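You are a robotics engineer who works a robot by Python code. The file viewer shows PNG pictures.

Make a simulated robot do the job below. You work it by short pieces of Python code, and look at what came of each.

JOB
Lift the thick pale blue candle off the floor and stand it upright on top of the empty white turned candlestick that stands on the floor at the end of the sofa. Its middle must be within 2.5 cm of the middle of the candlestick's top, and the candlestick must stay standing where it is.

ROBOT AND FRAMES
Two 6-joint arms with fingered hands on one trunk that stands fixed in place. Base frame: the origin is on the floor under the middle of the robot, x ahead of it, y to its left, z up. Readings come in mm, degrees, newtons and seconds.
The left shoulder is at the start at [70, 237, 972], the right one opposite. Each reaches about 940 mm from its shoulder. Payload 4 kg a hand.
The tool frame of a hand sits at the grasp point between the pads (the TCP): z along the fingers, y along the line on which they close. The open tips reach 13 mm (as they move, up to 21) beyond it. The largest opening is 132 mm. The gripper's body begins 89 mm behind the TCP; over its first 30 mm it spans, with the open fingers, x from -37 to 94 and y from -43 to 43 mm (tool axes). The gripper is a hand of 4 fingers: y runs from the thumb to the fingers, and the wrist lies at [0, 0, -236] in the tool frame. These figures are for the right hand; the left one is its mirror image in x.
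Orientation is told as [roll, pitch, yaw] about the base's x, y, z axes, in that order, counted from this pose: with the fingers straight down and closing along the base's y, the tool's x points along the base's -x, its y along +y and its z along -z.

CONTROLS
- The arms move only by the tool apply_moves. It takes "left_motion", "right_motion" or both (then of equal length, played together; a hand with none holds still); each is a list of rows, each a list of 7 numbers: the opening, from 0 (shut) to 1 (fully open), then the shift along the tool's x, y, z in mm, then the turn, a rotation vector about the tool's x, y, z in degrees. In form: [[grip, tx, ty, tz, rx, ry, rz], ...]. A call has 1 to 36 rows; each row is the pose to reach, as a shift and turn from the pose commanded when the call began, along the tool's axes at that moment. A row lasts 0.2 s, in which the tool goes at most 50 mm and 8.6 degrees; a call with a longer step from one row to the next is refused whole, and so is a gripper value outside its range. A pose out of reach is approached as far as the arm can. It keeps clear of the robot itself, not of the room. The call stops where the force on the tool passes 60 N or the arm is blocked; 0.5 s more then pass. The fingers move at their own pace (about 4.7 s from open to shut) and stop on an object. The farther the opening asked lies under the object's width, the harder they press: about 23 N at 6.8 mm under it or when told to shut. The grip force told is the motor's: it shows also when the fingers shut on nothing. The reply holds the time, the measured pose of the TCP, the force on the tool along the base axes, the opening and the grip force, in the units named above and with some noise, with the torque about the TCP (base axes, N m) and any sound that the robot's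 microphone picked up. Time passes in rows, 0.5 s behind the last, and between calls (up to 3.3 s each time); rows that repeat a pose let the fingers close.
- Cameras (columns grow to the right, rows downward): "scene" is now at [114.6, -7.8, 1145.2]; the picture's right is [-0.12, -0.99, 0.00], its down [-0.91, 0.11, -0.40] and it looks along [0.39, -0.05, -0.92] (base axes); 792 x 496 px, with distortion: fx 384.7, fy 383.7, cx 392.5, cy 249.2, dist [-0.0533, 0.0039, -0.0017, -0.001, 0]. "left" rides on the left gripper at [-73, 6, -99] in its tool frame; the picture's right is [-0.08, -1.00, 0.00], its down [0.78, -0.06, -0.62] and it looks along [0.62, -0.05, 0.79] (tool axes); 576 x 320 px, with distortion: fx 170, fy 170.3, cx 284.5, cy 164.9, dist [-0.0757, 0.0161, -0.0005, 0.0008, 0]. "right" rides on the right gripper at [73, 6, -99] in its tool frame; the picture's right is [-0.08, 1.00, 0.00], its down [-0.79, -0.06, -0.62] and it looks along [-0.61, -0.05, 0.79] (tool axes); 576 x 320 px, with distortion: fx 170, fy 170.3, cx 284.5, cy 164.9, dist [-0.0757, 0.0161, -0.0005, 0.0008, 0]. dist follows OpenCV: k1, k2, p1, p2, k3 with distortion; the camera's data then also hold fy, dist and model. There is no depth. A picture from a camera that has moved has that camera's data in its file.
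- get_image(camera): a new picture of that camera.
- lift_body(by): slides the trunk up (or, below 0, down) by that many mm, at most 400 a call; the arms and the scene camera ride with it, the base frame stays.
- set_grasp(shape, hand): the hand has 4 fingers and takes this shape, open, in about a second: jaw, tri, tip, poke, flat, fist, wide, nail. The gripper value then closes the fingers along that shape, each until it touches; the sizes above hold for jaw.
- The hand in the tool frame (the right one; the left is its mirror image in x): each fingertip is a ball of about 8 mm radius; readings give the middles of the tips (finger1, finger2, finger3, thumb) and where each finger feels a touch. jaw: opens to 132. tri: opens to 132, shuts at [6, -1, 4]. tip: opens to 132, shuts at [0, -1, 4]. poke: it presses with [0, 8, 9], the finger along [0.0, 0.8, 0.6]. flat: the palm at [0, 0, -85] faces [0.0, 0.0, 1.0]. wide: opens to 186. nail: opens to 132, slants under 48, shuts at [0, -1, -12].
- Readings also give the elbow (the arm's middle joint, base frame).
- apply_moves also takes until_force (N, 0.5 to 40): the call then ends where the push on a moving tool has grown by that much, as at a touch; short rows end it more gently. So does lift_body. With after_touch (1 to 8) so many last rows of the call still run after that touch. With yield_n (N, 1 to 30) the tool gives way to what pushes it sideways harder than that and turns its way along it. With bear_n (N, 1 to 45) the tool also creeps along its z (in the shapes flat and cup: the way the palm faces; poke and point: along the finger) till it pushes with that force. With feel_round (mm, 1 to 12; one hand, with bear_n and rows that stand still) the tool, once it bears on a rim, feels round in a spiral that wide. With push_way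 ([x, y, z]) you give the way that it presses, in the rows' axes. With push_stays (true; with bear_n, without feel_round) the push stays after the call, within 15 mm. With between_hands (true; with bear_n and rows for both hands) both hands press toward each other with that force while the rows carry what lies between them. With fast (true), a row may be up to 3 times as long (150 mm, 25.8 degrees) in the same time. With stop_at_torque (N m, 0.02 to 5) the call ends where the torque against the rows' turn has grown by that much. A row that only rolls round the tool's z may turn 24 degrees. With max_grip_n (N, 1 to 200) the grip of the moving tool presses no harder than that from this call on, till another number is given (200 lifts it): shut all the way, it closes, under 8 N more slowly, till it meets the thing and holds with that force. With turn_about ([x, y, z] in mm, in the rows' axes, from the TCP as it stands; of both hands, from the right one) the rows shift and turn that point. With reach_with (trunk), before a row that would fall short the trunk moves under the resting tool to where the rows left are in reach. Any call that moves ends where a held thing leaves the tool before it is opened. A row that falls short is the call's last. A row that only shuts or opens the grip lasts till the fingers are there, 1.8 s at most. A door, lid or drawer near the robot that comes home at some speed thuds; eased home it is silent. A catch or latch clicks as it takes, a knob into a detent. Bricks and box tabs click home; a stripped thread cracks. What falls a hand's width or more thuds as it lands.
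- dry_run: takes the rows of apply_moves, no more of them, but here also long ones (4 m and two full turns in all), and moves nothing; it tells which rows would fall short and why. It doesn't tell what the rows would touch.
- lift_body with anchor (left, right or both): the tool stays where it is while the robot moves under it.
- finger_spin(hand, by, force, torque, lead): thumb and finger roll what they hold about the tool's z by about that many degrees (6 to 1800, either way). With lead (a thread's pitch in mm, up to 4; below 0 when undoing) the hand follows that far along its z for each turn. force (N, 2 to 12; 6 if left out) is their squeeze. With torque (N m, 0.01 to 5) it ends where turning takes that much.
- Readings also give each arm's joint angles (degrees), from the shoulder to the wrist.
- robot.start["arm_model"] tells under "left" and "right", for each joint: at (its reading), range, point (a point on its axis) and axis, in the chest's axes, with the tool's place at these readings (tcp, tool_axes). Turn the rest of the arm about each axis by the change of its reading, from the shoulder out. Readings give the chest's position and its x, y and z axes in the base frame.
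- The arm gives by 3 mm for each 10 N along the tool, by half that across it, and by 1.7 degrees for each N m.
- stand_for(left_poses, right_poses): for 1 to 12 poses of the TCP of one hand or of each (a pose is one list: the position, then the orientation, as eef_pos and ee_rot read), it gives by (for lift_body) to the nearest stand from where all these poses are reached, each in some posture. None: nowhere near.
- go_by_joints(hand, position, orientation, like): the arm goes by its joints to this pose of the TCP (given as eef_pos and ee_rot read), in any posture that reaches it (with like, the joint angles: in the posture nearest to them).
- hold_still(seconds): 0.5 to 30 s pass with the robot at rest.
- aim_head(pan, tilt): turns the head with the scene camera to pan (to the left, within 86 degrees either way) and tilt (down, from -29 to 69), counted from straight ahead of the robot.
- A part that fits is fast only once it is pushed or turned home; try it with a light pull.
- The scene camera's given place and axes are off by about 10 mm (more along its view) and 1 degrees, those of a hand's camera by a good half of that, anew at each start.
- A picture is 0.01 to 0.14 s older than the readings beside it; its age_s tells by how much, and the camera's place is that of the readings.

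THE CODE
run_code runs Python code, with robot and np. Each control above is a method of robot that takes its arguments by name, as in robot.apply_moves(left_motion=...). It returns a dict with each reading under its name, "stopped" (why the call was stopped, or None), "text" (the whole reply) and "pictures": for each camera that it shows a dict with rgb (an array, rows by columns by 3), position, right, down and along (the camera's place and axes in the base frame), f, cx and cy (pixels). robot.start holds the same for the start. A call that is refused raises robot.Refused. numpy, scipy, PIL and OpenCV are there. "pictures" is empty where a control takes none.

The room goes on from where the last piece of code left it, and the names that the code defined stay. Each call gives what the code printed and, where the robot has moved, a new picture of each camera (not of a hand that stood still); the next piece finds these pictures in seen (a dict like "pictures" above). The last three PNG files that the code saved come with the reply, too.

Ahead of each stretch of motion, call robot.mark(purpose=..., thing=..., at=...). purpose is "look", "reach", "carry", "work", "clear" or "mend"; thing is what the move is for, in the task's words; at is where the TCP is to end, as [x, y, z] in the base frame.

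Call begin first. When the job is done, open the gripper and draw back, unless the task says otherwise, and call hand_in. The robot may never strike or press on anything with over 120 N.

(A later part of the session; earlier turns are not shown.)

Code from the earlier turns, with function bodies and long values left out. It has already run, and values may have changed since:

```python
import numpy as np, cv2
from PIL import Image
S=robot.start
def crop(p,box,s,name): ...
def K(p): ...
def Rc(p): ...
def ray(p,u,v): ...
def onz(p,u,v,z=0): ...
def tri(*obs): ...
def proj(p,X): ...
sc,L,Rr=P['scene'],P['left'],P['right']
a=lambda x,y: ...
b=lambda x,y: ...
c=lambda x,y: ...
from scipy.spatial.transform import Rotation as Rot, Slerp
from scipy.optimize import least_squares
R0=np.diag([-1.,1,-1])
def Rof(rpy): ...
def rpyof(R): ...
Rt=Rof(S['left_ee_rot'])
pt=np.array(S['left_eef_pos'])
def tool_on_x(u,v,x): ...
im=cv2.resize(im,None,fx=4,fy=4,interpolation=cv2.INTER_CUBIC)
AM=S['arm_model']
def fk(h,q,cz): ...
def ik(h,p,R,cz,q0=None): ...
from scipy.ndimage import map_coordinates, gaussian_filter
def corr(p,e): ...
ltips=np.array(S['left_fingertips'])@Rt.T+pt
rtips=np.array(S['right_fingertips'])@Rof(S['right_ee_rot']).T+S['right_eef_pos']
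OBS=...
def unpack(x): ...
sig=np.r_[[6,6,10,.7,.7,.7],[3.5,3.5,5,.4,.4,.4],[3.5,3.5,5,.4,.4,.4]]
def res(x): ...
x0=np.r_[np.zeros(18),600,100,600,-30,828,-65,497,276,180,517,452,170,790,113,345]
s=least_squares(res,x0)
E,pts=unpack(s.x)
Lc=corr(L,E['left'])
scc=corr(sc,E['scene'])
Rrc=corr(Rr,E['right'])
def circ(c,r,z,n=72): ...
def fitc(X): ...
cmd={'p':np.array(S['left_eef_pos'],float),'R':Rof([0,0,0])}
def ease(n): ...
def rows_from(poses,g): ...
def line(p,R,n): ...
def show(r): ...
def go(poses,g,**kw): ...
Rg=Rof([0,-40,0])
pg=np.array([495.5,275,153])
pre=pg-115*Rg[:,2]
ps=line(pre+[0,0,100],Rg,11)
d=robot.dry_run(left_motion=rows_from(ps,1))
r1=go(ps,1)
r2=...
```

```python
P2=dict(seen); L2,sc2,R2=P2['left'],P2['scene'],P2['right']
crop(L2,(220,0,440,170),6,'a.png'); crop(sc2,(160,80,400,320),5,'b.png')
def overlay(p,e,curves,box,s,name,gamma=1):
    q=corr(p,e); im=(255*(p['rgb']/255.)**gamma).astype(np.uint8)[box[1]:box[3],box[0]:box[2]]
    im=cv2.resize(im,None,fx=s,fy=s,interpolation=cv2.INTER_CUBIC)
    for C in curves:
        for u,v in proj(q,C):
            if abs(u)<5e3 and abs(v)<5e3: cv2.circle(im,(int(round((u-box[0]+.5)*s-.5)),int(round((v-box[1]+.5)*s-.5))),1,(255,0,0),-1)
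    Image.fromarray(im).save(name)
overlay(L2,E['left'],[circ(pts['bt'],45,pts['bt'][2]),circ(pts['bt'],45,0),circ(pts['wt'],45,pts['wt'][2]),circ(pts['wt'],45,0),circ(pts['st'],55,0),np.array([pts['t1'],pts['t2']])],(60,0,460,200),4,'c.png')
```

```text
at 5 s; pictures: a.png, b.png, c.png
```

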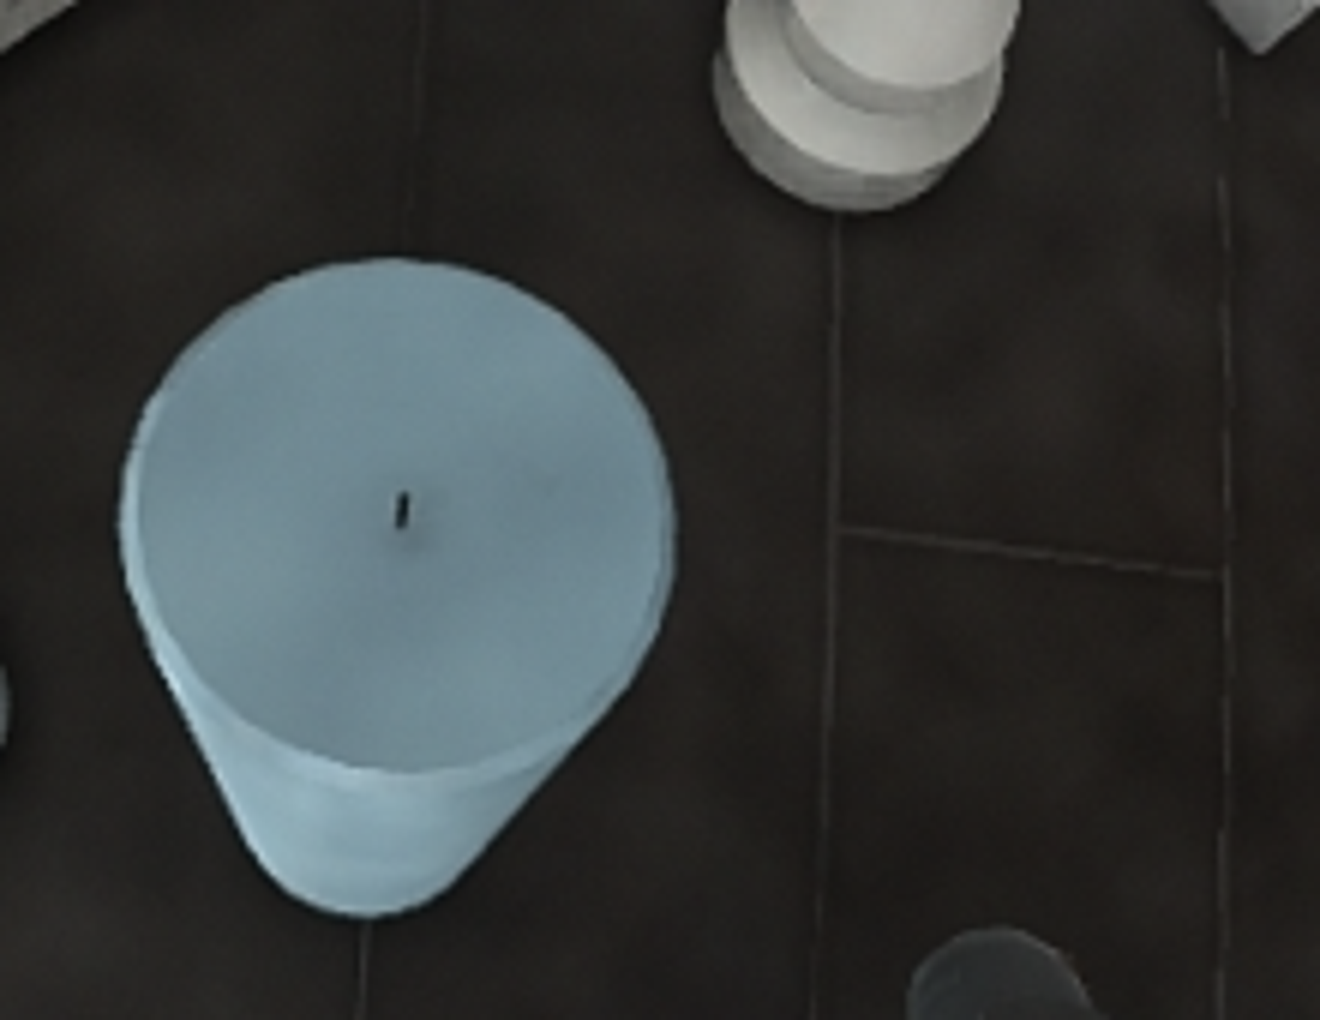

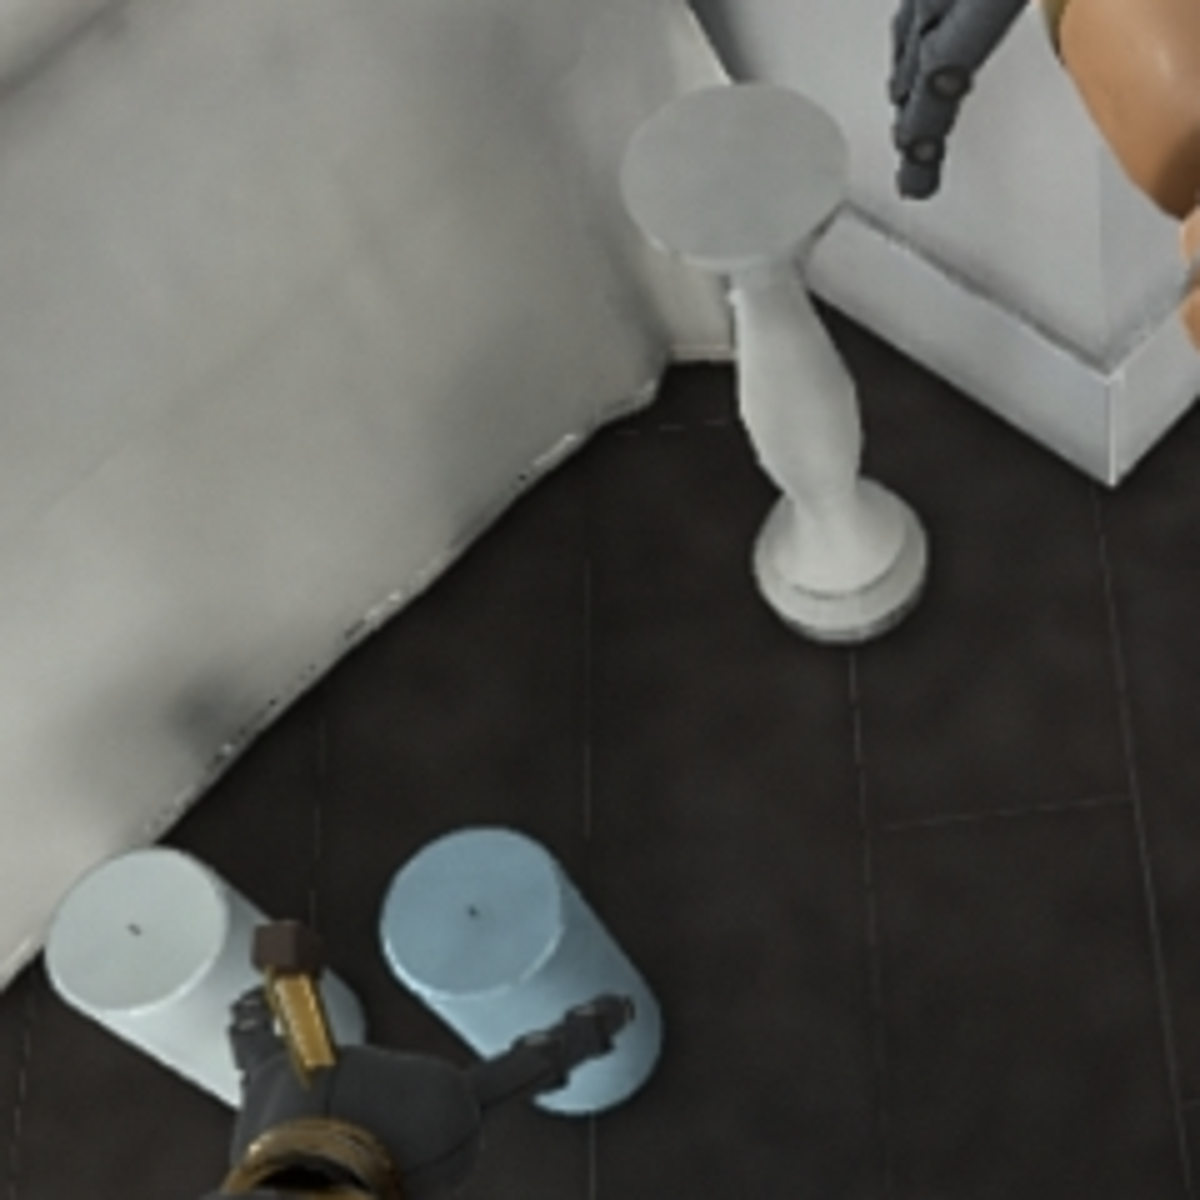

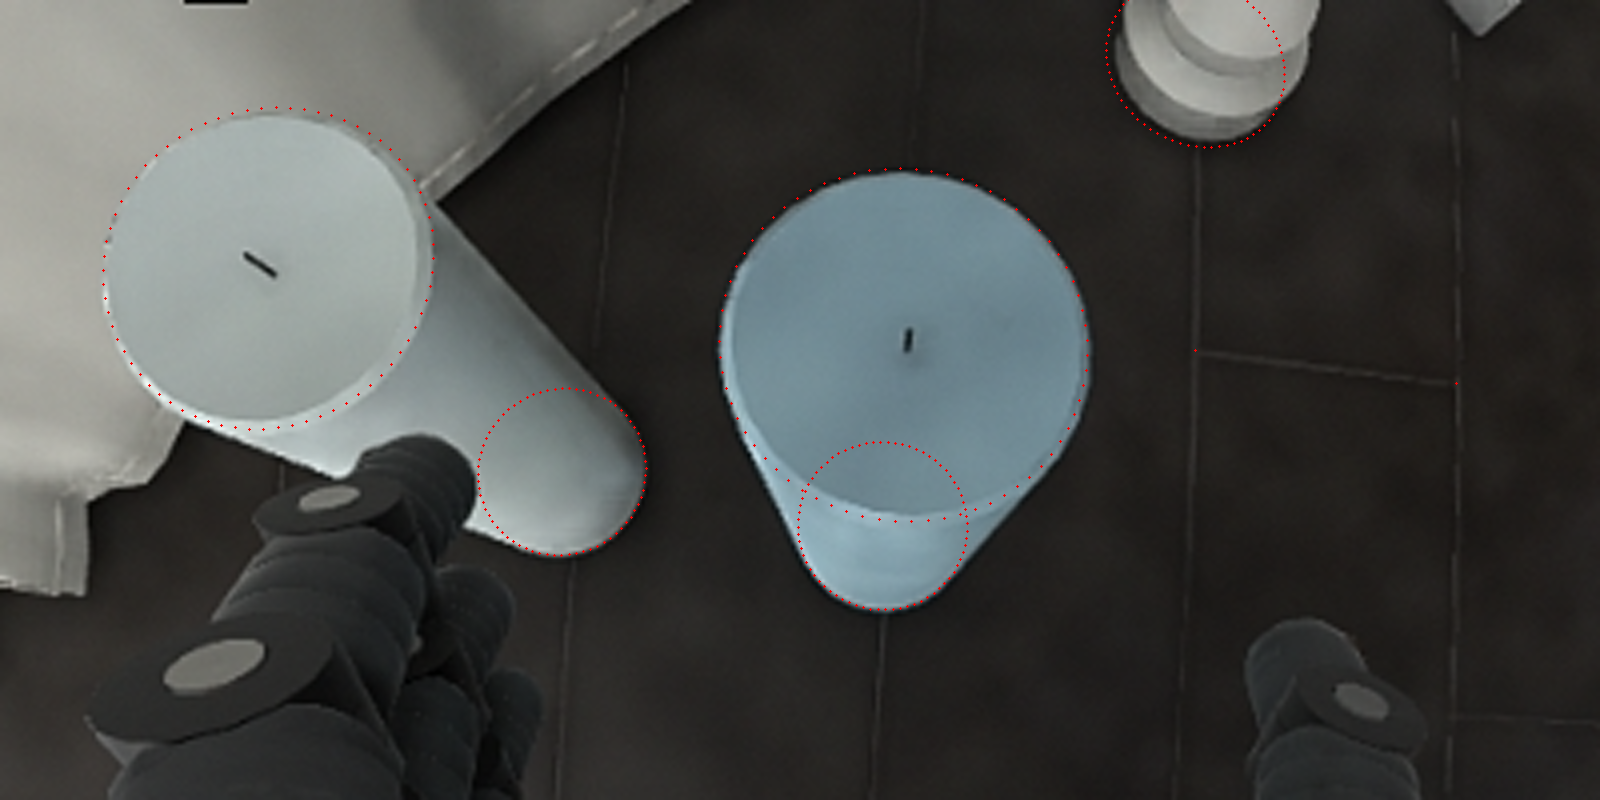

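```python
cmd['p']=np.array(r2['left_eef_pos'],float)
pg=np.array([495.5,275.8,150])
robot.mark(purpose='reach',thing='thick pale blue candle',at=[float(x) for x in pg])
ps=line(pg,Rg,7)
r3=go(ps,[1,1,1,1,1,.96,.92])
if not r3['stopped'] and np.linalg.norm(r3['left_force'])<2:
    r4=go([(pg,Rg)]*2,0)
    print(r4['text'])
```

```text
{'stopped': None, 'time_s': 6.4, 'left_eef_pos': [494.8, 276.2, 152.3], 'left_ee_rot': [-0.1, -40.0, 0.0], 'left_force': [-0.8, 1.1, 0.3], 'left_wrist_torque': [0.0, 0.01, -0.01], 'left_opening': 125.7, 'left_grip_force': 7.1, 'left_shape': 'jaw', 'left_fingertips': [[-23.0, 65.7, 7.1], [0.4, 65.8, 6.9], [22.9, 66.1, 7.8], [-0.2, -64.6, 6.8]], 'left_joint angles': [-7.9, 4.5, 0.0, 71.1, 8.0, -23.2, 85.9], 'left_elbow': [52.7, 268.0, 512.6], "left joints allow a turn about the tool's z of": [260.0, -80.0], 'chest position': [1.4, -0.5, 870.9]}
{'stopped': None, 'time_s': 8.8, 'left_eef_pos': [495.0, 276.3, 151.8], 'left_ee_rot': [0.0, -40.0, -0.1], 'left_force': [-0.8, -0.2, 0.4], 'left_mean force': [0.04, 0.63, -0.01], 'left_wrist_torque': [0.07, 0.07, -0.03], 'left_opening': 76.8, 'left_grip_force': 22.9, 'left_shape': 'jaw', 'left_fingertips': [[-22.2, 45.0, 4.5], [0.6, 47.8, 4.5], [23.8, 44.0, 5.7], [-0.1, -52.9, 3.2]], 'left_touch': [[-20.6, 40.2, 3.9], [1.7, 42.3, 5.5], [22.4, 38.6, 6.4], [-1.7, -46.4, 3.3]], 'left_joint angles': [-7.8, 4.5, 0.0, 70.9, 8.1, -23.2, 85.8], 'left_elbow': [52.7, 268.0, 512.6], "left joints allow a turn about the tool's z of": [260.0, -80.0], 'chest position': [1.5, -0.5, 870.9]}
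time_s: 8.8
left_eef_pos: [495.0, 276.3, 151.8]
left_ee_rot: [0.0, -40.0, -0.1]
left_force: [-0.8, -0.2, 0.4]
left_mean force: [0.04, 0.63, -0.01]
left_wrist_torque: [0.07, 0.07, -0.03]
left_opening: 76.8
left_grip_force: 22.9
left_shape: jaw
left_fingertips: [[-22.2, 45.0, 4.5], [0.6, 47.8, 4.5], [23.8, 44.0, 5.7], [-0.1, -52.9, 3.2]]
left_touch: [[-20.6, 40.2, 3.9], [1.7, 42.3, 5.5], [22.4, 38.6, 6.4], [-1.7, -46.4, 3.3]]
left_joint angles: [-7.8, 4.5, 0.0, 70.9, 8.1, -23.2, 85.8]
left_elbow: [52.7, 268.0, 512.6]
right_eef_pos: [663.7, -59.6, 509.0]
right_ee_rot: [0.1, -0.1, 0.0]
right_force: [0.7, -0.8, 0.2]
right_mean force: [0.08, 0.1, -0.07]
right_wrist_torque: [0.0, 0.01, 0.02]
right_opening: 131.8
right_grip_force: 0.0
right_shape: jaw
right_fingertips: [[23.1, 74.1, 5.4], [-0.5, 74.0, 5.5], [-23.0, 74.2, 5.4], [-0.3, -74.9, 3.9]]
right_joint angles: [46.2, -19.0, 0.0, 62.3, -13.8, -109.6, -80.8]
right_elbow: [336.7, -119.9, 659.0]
left joints allow a turn about the tool's z of: [260.0, -80.0]
trunk travel left (down, up): [-354.0, 586.0]
chest position: [1.5, -0.5, 870.9]
chest axes: [[1.0, 0.0002, -0.0003], [-0.0002, 1.0, -0.0001], [0.0003, 0.0001, 1.0]]
head pan, tilt: [-7.1, 66.5]
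at 9 s; pictures: scene, left
```

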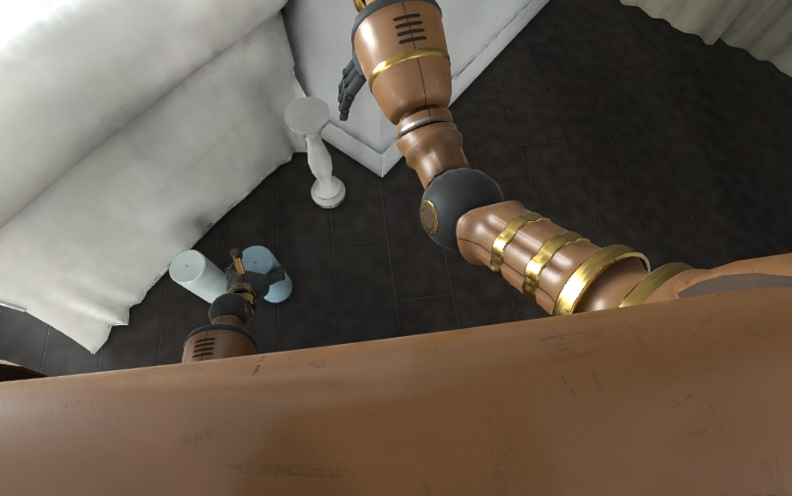

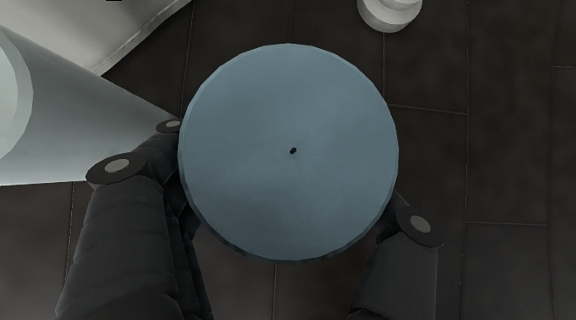

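```python
P4=dict(seen); L4=P4['left']
def edgepts(p,e,c0,r,z,angs,w=5):
    q=corr(p,e); im=gaussian_filter(p['rgb'][...,2].astype(float),.7); out=[]
    for t in np.radians(angs):
        rr=np.linspace(r-w,r+w,81); X=np.c_[c0[0]+rr*np.cos(t),c0[1]+rr*np.sin(t),np.full(81,z)]
        uv=proj(q,X); v=map_coordinates(im,[uv[:,1],uv[:,0]],order=3); k=np.argmax(-np.gradient(v)); out.append(X[k])
    return np.array(out)
angs=np.r_[np.arange(-100,70,8),np.arange(140,220,8)]
f4=fitc(edgepts(L4,E['left'],[500,275],45,194,angs)); print('top before lift',f4[0],np.abs(f4[1]).max())
robot.mark(purpose='carry',thing='thick pale blue candle',at=[789.,109.,505.])
r5=go(line(cmd['p']+[0,0,40],Rg,5),0)
L5=r5['pictures'].get('left') or robot.get_image(camera='left')['pictures']['left']
dp=np.array(r5['left_eef_pos'])-r4['left_eef_pos']
f5=fitc(edgepts(L5,E['left'],f4[0][:2]+dp[:2],45,194+dp[2],angs)); print('top after lift',f5[0],np.abs(f5[1]).max(),dp)
```

```text
top before lift [499.8 273.2  47.4] 0.838057914694005
{'stopped': None, 'time_s': 10.6, 'left_eef_pos': [496.1, 275.9, 188.7], 'left_ee_rot': [0.0, -39.9, -0.1], 'left_force': [0.1, -0.3, -10.9], 'left_wrist_torque': [0.01, 0.02, -0.02], 'left_opening': 76.8, 'left_grip_force': 22.1, 'left_shape': 'jaw', 'left_fingertips': [[-22.2, 45.0, 4.5], [0.6, 47.8, 4.5], [23.8, 44.0, 5.7], [-0.1, -52.9, 3.2]], 'left_touch': [[-20.8, 40.9, 3.8], [0.3, 41.7, 4.8], [21.9, 39.0, 5.7], [-0.9, -46.4, 4.5]], 'left_joint angles': [-11.0, 5.1, 0.0, 81.6, 6.5, -30.7, 88.3], 'left_elbow': [32.0, 271.4, 516.0], "left joints allow a turn about the tool's z of": [260.0, -80.0], 'chest position': [1.4, 2.6, 871.4]}
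top after lift [500.4 273.9  49.1] 0.8072901302636524 [ 1.1 -0.4 36.9]
at 11 s; pictures: scene, left
```

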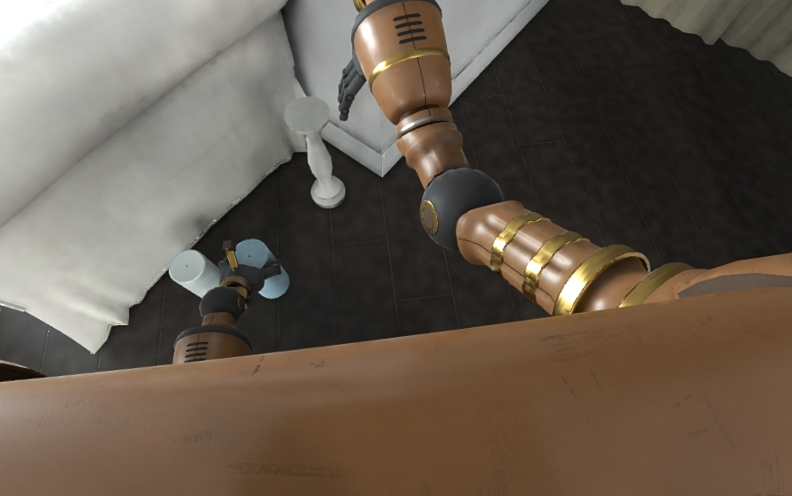

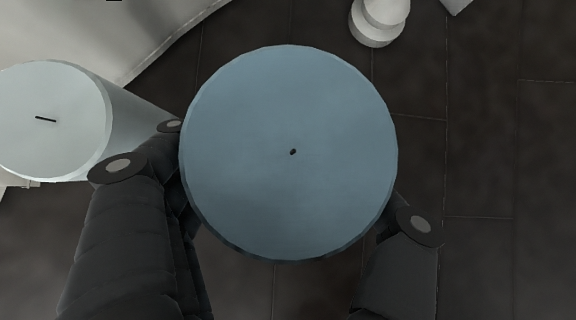

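```python
P5=dict(seen); L5b=P5['left']
def pixcirc(p,c0=(288.5,153),r=110,w=9):
    im=gaussian_filter(p['rgb'][...,2].astype(float),.7); out=[]
    for t in np.radians(np.r_[np.arange(-160,15,5),np.arange(50,130,5)]):
        rr=np.linspace(r-w,r+w,181); u=c0[0]+rr*np.cos(t); v=c0[1]+rr*np.sin(t)
        k=np.argmax(-np.gradient(np.log(5+map_coordinates(im,[v,u],order=3)))); out.append([u[k],v[k]])
    out=np.array(out); s=least_squares(lambda y:np.linalg.norm(out-y[:2],axis=1)-y[2],[*c0,r],loss='soft_l1'); return s.x
for p,r in ((L4,r4),(L5,r5),(L5b,r5)): print(pixcirc(p).round(2).tolist(),p['position']-np.array(r['left_eef_pos']),p['along'].round(4).tolist())
b2=lambda x,y:(220+(x+.5)/6-.5,(y+.5)/6-.5)
a2=lambda x,y:(160+(x+.5)/5-.5,80+(y+.5)/5-.5)
OBS+= [('left',L2,'t1',b2(835,528),.4),('left',L2,'t2',b2(1226,575),.4),('left',L2,'wc',b2(1260,55),.6),('left',L2,'bt',b2(401,527),.5),('left',L2,'wt',(60+274/4-.4,274/4-.4),.5),
('scene',sc2,'t1',a2(865,830),.7),('scene',sc2,'t2',a2(1133,796),.7),('scene',sc2,'wc',a2(1112,488),.6),('scene',sc2,'st',a2(735,172),.5),('scene',sc2,'bt',a2(477,915),.5),('scene',sc2,'wt',a2(139,933),.5)]
s=least_squares(res,s.x); E,pts=unpack(s.x)
print({k:v.round(2).tolist() for k,v in E.items()});print({k:np.round(v,1) for k,v in pts.items()});print(np.abs(s.fun).max())
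print(fitc([onz(corr(L2,E['left']),*b2(*q)) for q in [(712,75),(722,125),(760,178),(810,205),(855,212),(900,205),(935,185)]]))
st=pts['st']
overlay(L5b,E['left'],[circ(st,52,0),np.array([pts['t1'],pts['t2'],pts['wc']])],(320,0,500,140),6,'a.png')
overlay(P5['scene'],E['scene'],[circ(st,52,0),circ(st,55,st[2]),circ([501,273.5],45,36),circ([501,273.5],45,233)],(200,80,380,320),5,'b.png')
```

```text
[288.26, 151.34, 109.26] [ -7.9   4.5 120.4] [0.0361, -0.0478, -0.9983]
[288.31, 151.79, 108.55] [ -8.3   6.  123.7] [0.0326, -0.0475, -0.9983]
[288.3, 151.78, 108.55] [ -8.3   6.  123.7] [0.0326, -0.0475, -0.9983]
{'scene': [-4.22, -9.27, -8.81, 0.02, 0.57, 0.31], 'left': [1.02, -3.19, 7.49, -0.45, 0.04, -0.02], 'right': [0.13, 0.71, 2.13, 0.2, -0.15, -0.15]}
{'t1': array([610.4, 105.6,   0. ]), 't2': array([610. , -57.1,   0. ]), 'wc': array([833.6, -72.9,   0. ]), 'bt': array([498.2, 274.7, 195.1]), 'bb': array([498.2, 274.7,   0. ]), 'wt': array([517.1, 447. , 180.4]), 'wb': array([517.1, 447. ,   0. ]), 'st': array([790.3, 105.7, 356.8]), 'sb': array([790.3, 105.7,   8. ])}
2.071307900092364
(array([790.8, 105.7,  52. ]), array([-0.2, -0. ,  0.7, -0. , -0.6, -0.2,  0.4]))
at 11 s; pictures: a.png, b.png
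```

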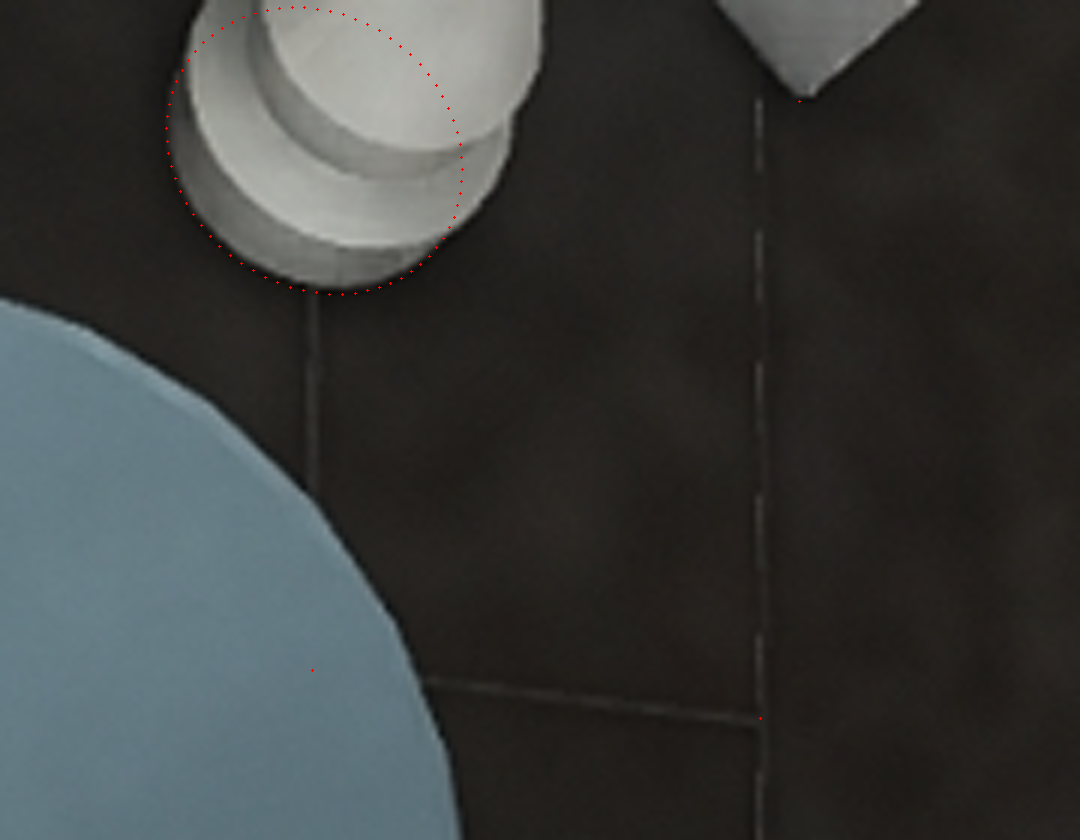

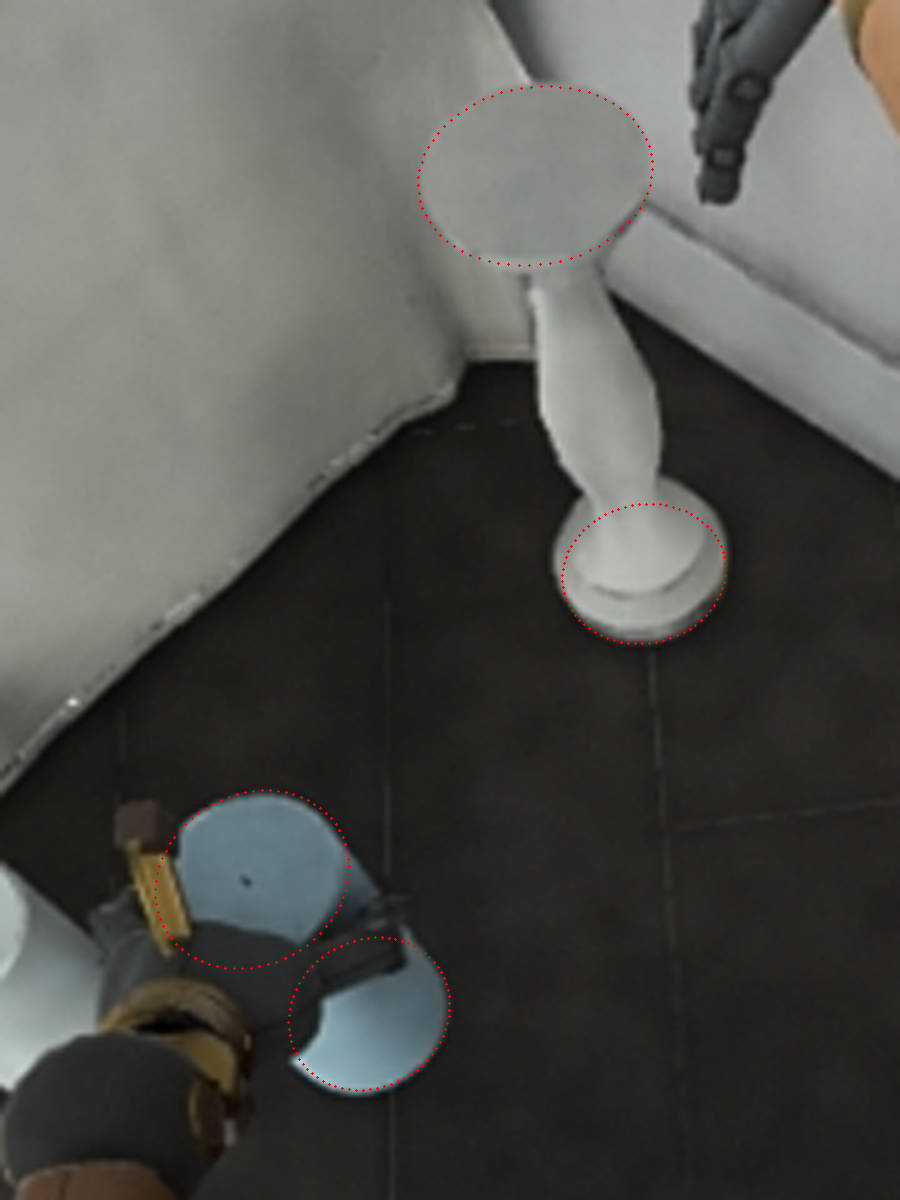

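```python
Rp=Rof([0,-40,-8])
B=np.array([cmd['p'],[515,272,500],[620,215,575],[787.5,108.5,534]])
def bez(B,t): t=np.asarray(t)[:,None]; return (1-t)**3*B[0]+3*(1-t)**2*t*B[1]+3*(1-t)*t*t*B[2]+t**3*B[3]
def curve(B,R,n):
    C=bez(B,np.linspace(0,1,400)); sl=np.r_[0,np.cumsum(np.linalg.norm(np.diff(C,axis=0),axis=1))]; sl/=sl[-1]
    S_=Slerp([0,1],Rot.from_matrix([cmd['R'],R]))
    return [(np.array([np.interp(e,sl,C[:,i]) for i in range(3)]),S_(e).as_matrix()) for e in ease(n)]
ps=curve(B,Rp,22)
ok=True
for p,R in ps:
    dh=np.hypot(p[0]+4.5-792,p[1]-2-106); gap=p[2]-153.6-355
    if dh<135 and gap<20: ok=False
    print(p,round(dh),round(gap))
d=robot.dry_run(left_motion=rows_from(ps,0)); print(d['text'],ok)
if ok and d['text'].startswith('every row'):
    robot.mark(purpose='carry',thing='thick pale blue candle',at=[787.5,108.5,507.])
    r6=go(ps,0)
```

```text
[495.7 275.8 193.5] 337 -315
[496.4 275.6 203.4] 336 -305
[497.6 275.3 219.1] 335 -289
[499.6 274.7 240. ] 333 -269
[502.5 273.6 265.4] 330 -243
[506.6 272.  294.5] 325 -214
[512.4 269.4 326.6] 319 -182
[520.3 265.7 360.7] 310 -148
[530.9 260.5 396. ] 298 -113
[544.9 253.2 431.1] 283 -77
[563.2 243.4 464.4] 262 -44
[585.9 230.7 493.5] 236 -15
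[612.7 215.4 516.5] 205 8
[641.8 198.3 532. ] 171 23
[671.2 180.7 540.6] 137 32
[698.9 163.8 544. ] 105 35
[724.  148.4 543.9] 75 35
[745.6 134.9 541.9] 50 33
[763.2 123.9 539.2] 29 31
[776.4 115.6 536.6] 13 28
[784.6 110.3 534.7] 4 26
[787.5 108.5 534. ] 0 25
every row is in reach
left fingertips at the last pose, as now bent (base frame): [[814.0, 150.0, 545.0], [797.0, 156.0, 530.0], [779.0, 154.0, 515.0], [782.0, 56.0, 531.0]] True
{'stopped': None, 'time_s': 16.0, 'left_eef_pos': [786.8, 109.8, 534.7], 'left_ee_rot': [0.3, -39.8, -7.9], 'left_force': [-0.2, 1.1, -10.7], 'left_wrist_torque': [0.02, 0.05, -0.01], 'left_opening': 76.8, 'left_grip_force': 23.6, 'left_shape': 'jaw', 'left_fingertips': [[-22.2, 45.0, 4.5], [0.9, 47.8, 5.2], [23.8, 44.0, 5.7], [-0.1, -52.9, 3.2]], 'left_touch': [[-21.9, 39.5, 3.3], [0.1, 42.1, 4.9], [21.3, 38.8, 5.7], [-1.5, -46.0, 4.1]], 'left_joint angles': [37.7, -12.9, 0.0, 74.3, -8.5, -72.4, 86.1], 'left_elbow': [309.0, 157.1, 615.8], "left joints allow a turn about the tool's z of": [250.0, -80.0], 'chest position': [1.8, 2.4, 871.4]}
at 16 s; pictures: scene, left
```

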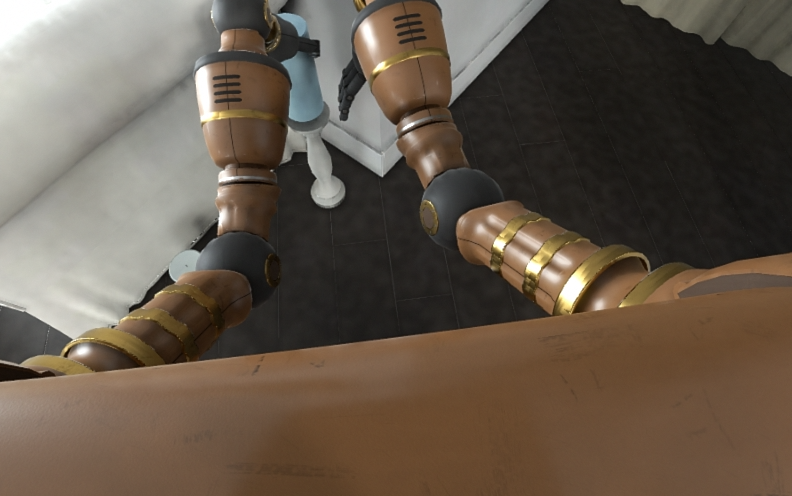

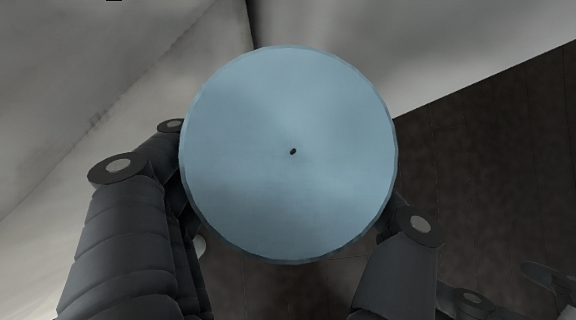

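```python
P6=dict(seen); R6=robot.get_image(camera='right')['pictures']['right']
print(pixcirc(P6['left']))
Rh=Rof(r4['left_ee_rot']); ph=np.array(r4['left_eef_pos'])
def held(r,z): return (circ([499.5,274.3],45,z-.4)-ph)@Rh@Rof(r['left_ee_rot']).T+r['left_eef_pos']
print(held(r6,0).mean(0),held(r6,196).mean(0))
cv=[circ(st,55,st[2]),held(r6,0),held(r6,196),circ(st,52,0)]
overlay(P6['scene'],E['scene'],cv,(260,0,370,150),8,'a.png')
overlay(R6,E['right'],cv,(300,70,500,320),4,'b.png',.7)
```

```text
[287.7 152.3 108.3]
[790.6 107.9 382.5] [791.1 107.  578.5]
at 16 s; pictures: a.png, b.png
```

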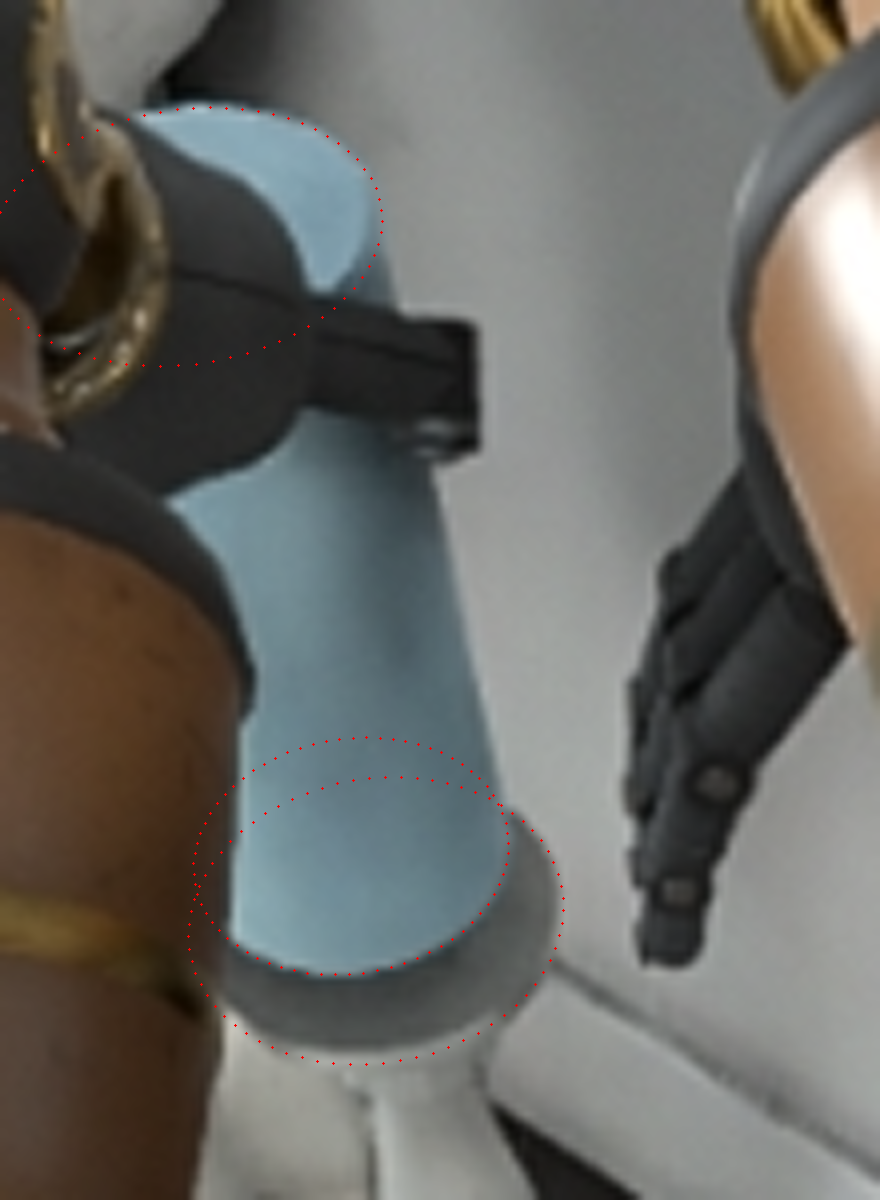

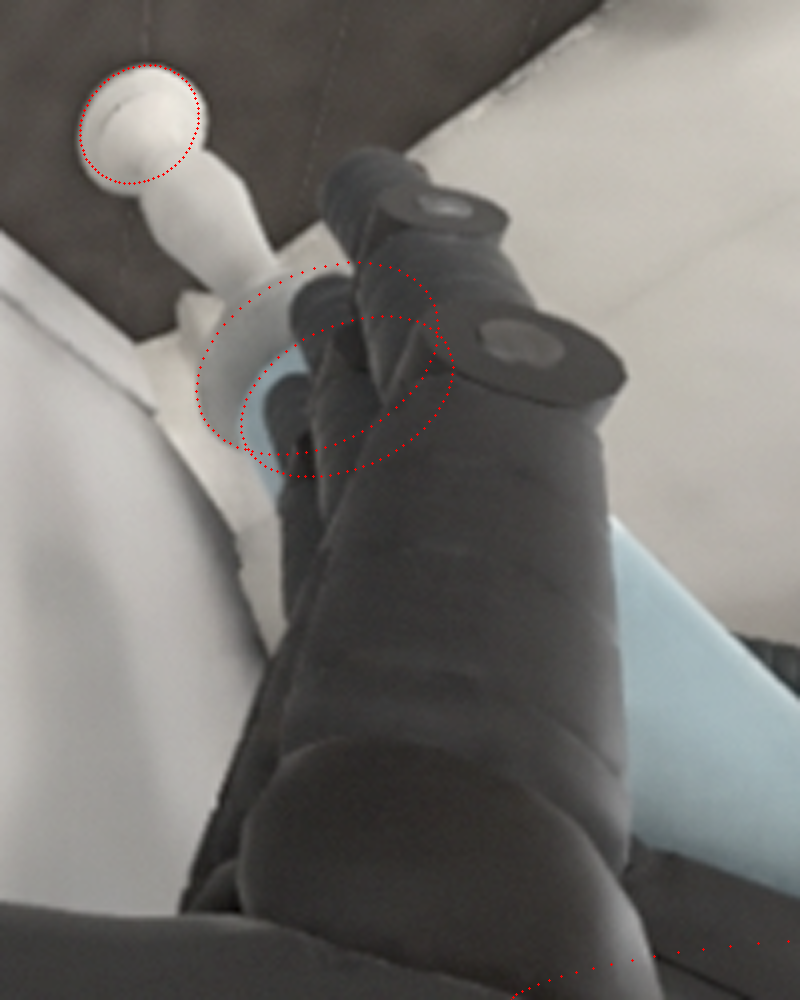

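```python
dz=np.r_[4,9,14,18,np.arange(20,38,1.5)]
ps=[(cmd['p']+np.r_[np.array([1.5,-1.8])*min(1,d/14),-d],Rp) for d in dz]
robot.mark(purpose='carry',thing='thick pale blue candle',at=[788.5,108.,507.])
r7=go(ps,0,until_force=6)
print(held(r7,0).mean(0))
sc7=robot.get_image(camera='scene')['pictures']['scene']; R7=robot.get_image(camera='right')['pictures']['right']
crop(sc7,(260,0,370,150),8,'a.png'); crop(R7,(300,70,450,220),6,'b.png')
```

```text
{'stopped': "stopped in row 11 (left hand): the force on the tool changed by as much as was asked; the commanded pose now lies on the row's line, as far along as the tool got", 'time_s': 18.7, 'left_eef_pos': [789.7, 106.7, 511.8], 'left_ee_rot': [0.3, -39.8, -7.9], 'left_force': [0.0, 0.2, -8.2], 'left_wrist_torque': [0.03, 0.08, 0.01], 'left_opening': 76.8, 'left_grip_force': 23.0, 'left_shape': 'jaw', 'left_fingertips': [[-22.2, 45.0, 4.5], [0.9, 47.8, 5.2], [23.8, 44.0, 5.7], [-0.1, -52.9, 3.2]], 'left_touch': [[-20.4, 39.4, 3.9], [0.7, 42.9, 5.0], [22.2, 39.1, 5.6], [-0.8, -45.9, 4.2]], 'left_joint angles': [37.1, -12.8, 0.0, 71.4, -8.6, -68.9, 86.5], 'left_elbow': [307.6, 157.9, 611.0], "left joints allow a turn about the tool's z of": [250.0, -80.0], 'chest position': [1.5, 2.3, 871.3]}
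[793.5 104.8 359.6]
at 19 s; pictures: scene, left, a.png, b.png
```

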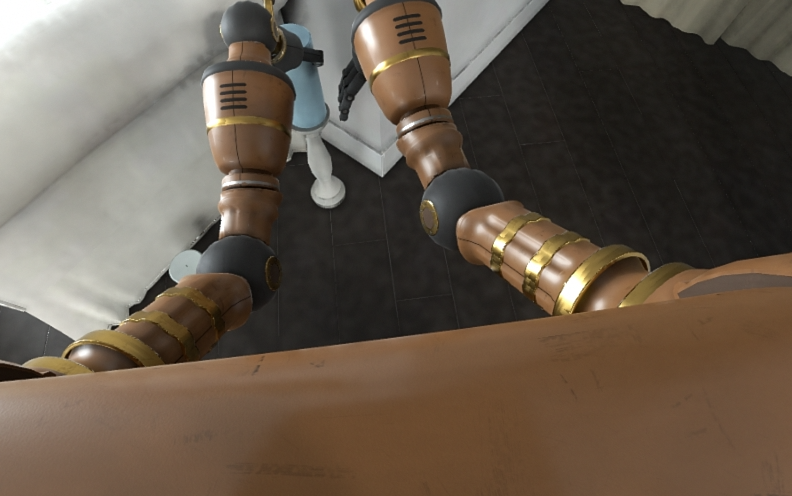

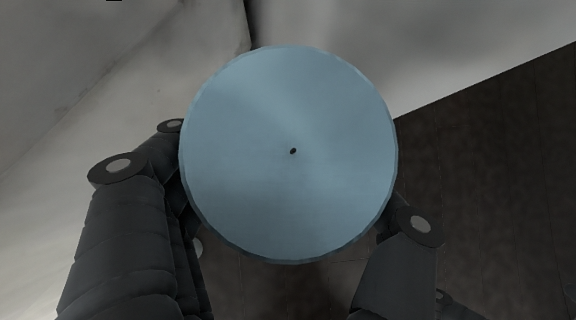

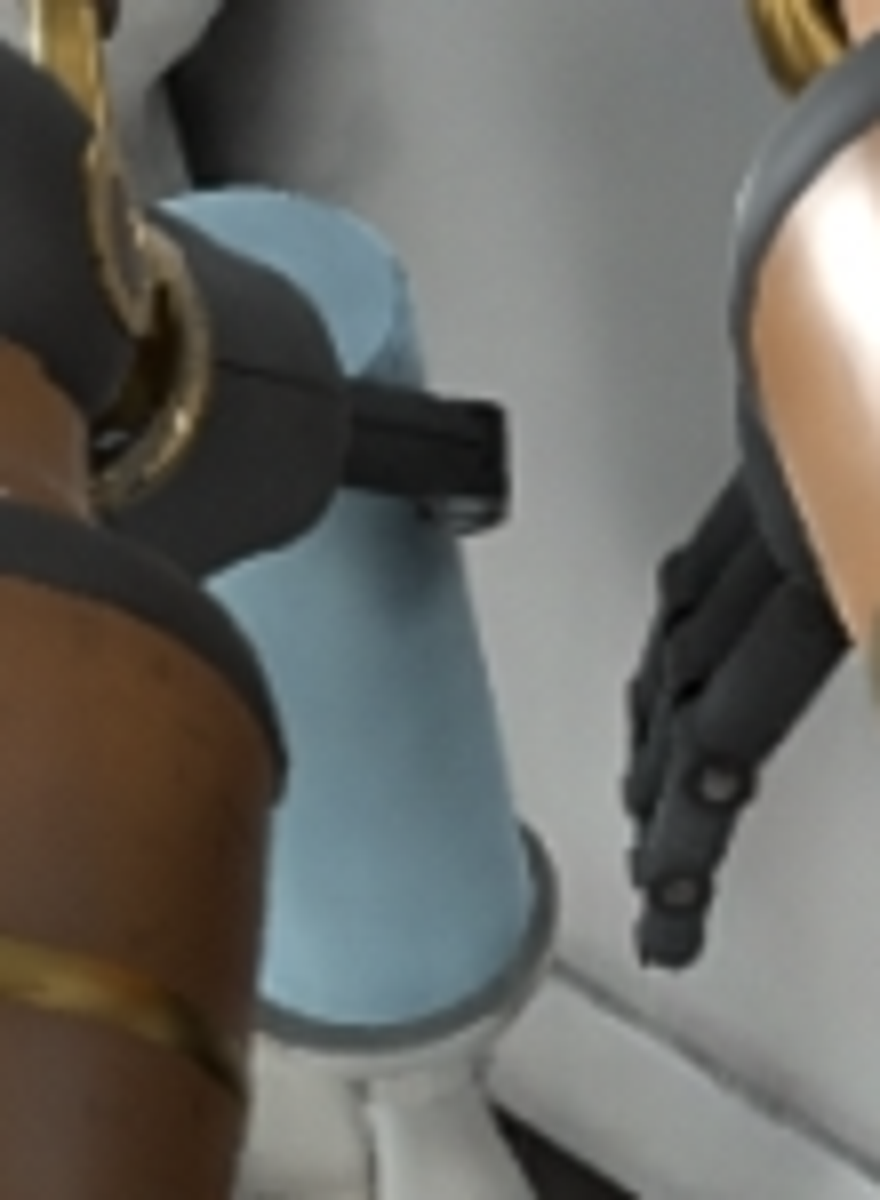

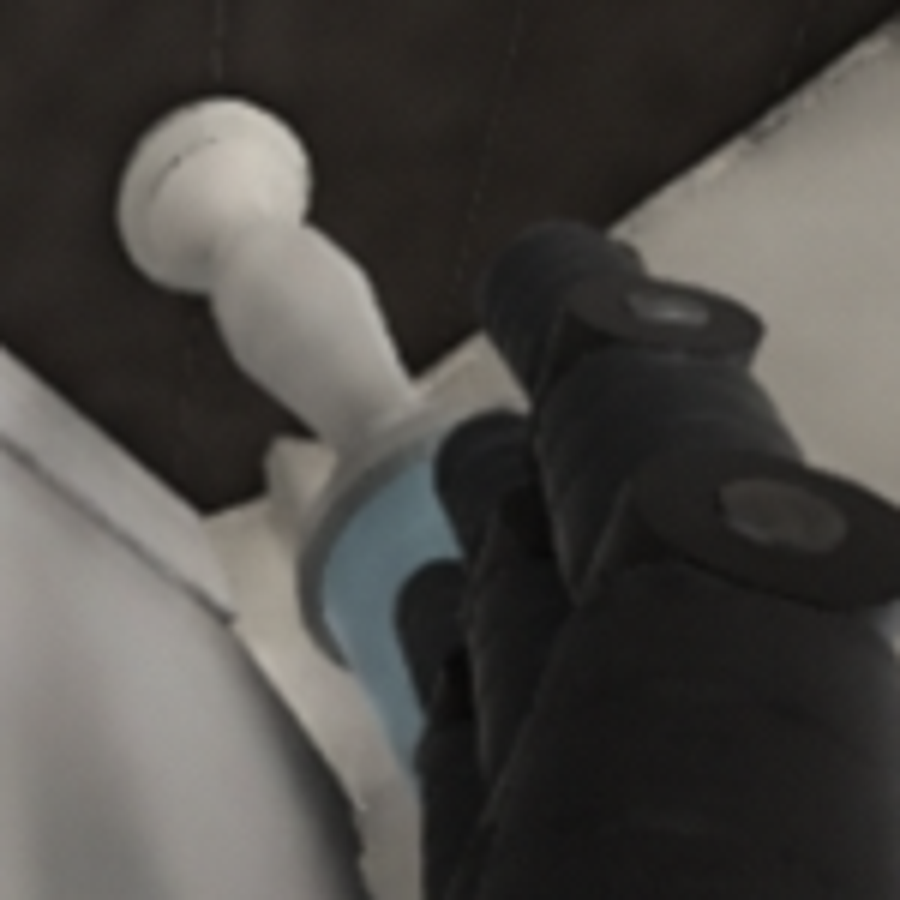

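```python
cmd['R']=Rp
robot.mark(purpose='carry',thing='thick pale blue candle',at=[789.7,106.7,510.])
r8=go([(cmd['p']+[0,0,-1.1],Rp),(cmd['p']+[0,0,-2.2],Rp)],0)
if r8['left_force'][2]>-4:
    robot.mark(purpose='clear',thing='thick pale blue candle',at=[789.7,106.7,510.])
    r9=go([(cmd['p'],Rp)],1)
```

```text
{'stopped': None, 'time_s': 19.2, 'left_eef_pos': [790.1, 106.5, 511.6], 'left_ee_rot': [0.3, -40.0, -7.8], 'left_force': [0.3, 0.5, -5.4], 'left_wrist_torque': [0.0, 0.08, 0.0], 'left_opening': 76.8, 'left_grip_force': 23.4, 'left_shape': 'jaw', 'left_fingertips': [[-22.2, 45.0, 4.5], [0.9, 47.8, 5.2], [23.8, 44.0, 5.7], [-0.1, -52.9, 3.2]], 'left_touch': [[-20.5, 40.0, 3.4], [0.5, 42.1, 5.0], [22.5, 39.0, 6.0], [-1.2, -45.8, 3.8]], 'left_joint angles': [37.1, -12.8, 0.0, 71.3, -8.5, -68.7, 86.5], 'left_elbow': [303.1, 158.3, 610.3], "left joints allow a turn about the tool's z of": [250.0, -80.0], 'chest position': [1.4, 2.3, 871.4]}
at 19 s; pictures: scene
```

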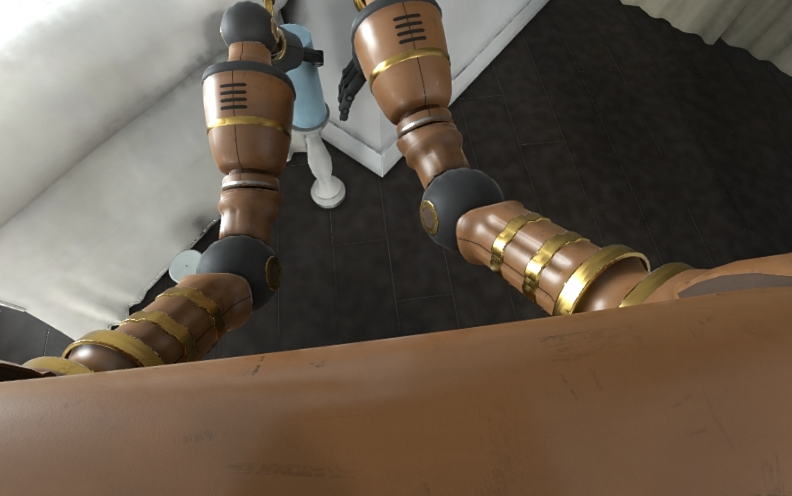

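```python
robot.mark(purpose='clear',thing='thick pale blue candle',at=[790.,106.5,511.])
r9=go([(cmd['p'],Rp)],1)
L9=robot.get_image(camera='left')['pictures']['left']; crop(L9,(0,0,576,320),2,'a.png')
```

```text
{'stopped': None, 'time_s': 22.4, 'left_eef_pos': [788.1, 106.2, 510.2], 'left_ee_rot': [0.2, -40.1, -7.8], 'left_force': [-0.1, -0.4, 0.2], 'left_mean force': [-0.07, -0.06, -1.22], 'left_wrist_torque': [-0.05, -0.05, -0.01], 'left_opening': 131.4, 'left_grip_force': 0.0, 'left_shape': 'jaw', 'left_fingertips': [[-23.2, 74.0, 4.4], [-0.4, 74.1, 4.6], [22.9, 74.4, 5.2], [-0.1, -76.0, 4.1]], 'left_joint angles': [37.0, -12.8, 0.0, 71.2, -8.5, -68.5, 86.5], 'left_elbow': [303.2, 158.3, 608.9], "left joints allow a turn about the tool's z of": [250.0, -80.0], 'chest position': [0.7, -0.7, 870.9]}
at 22 s; pictures: scene, left, a.png
```

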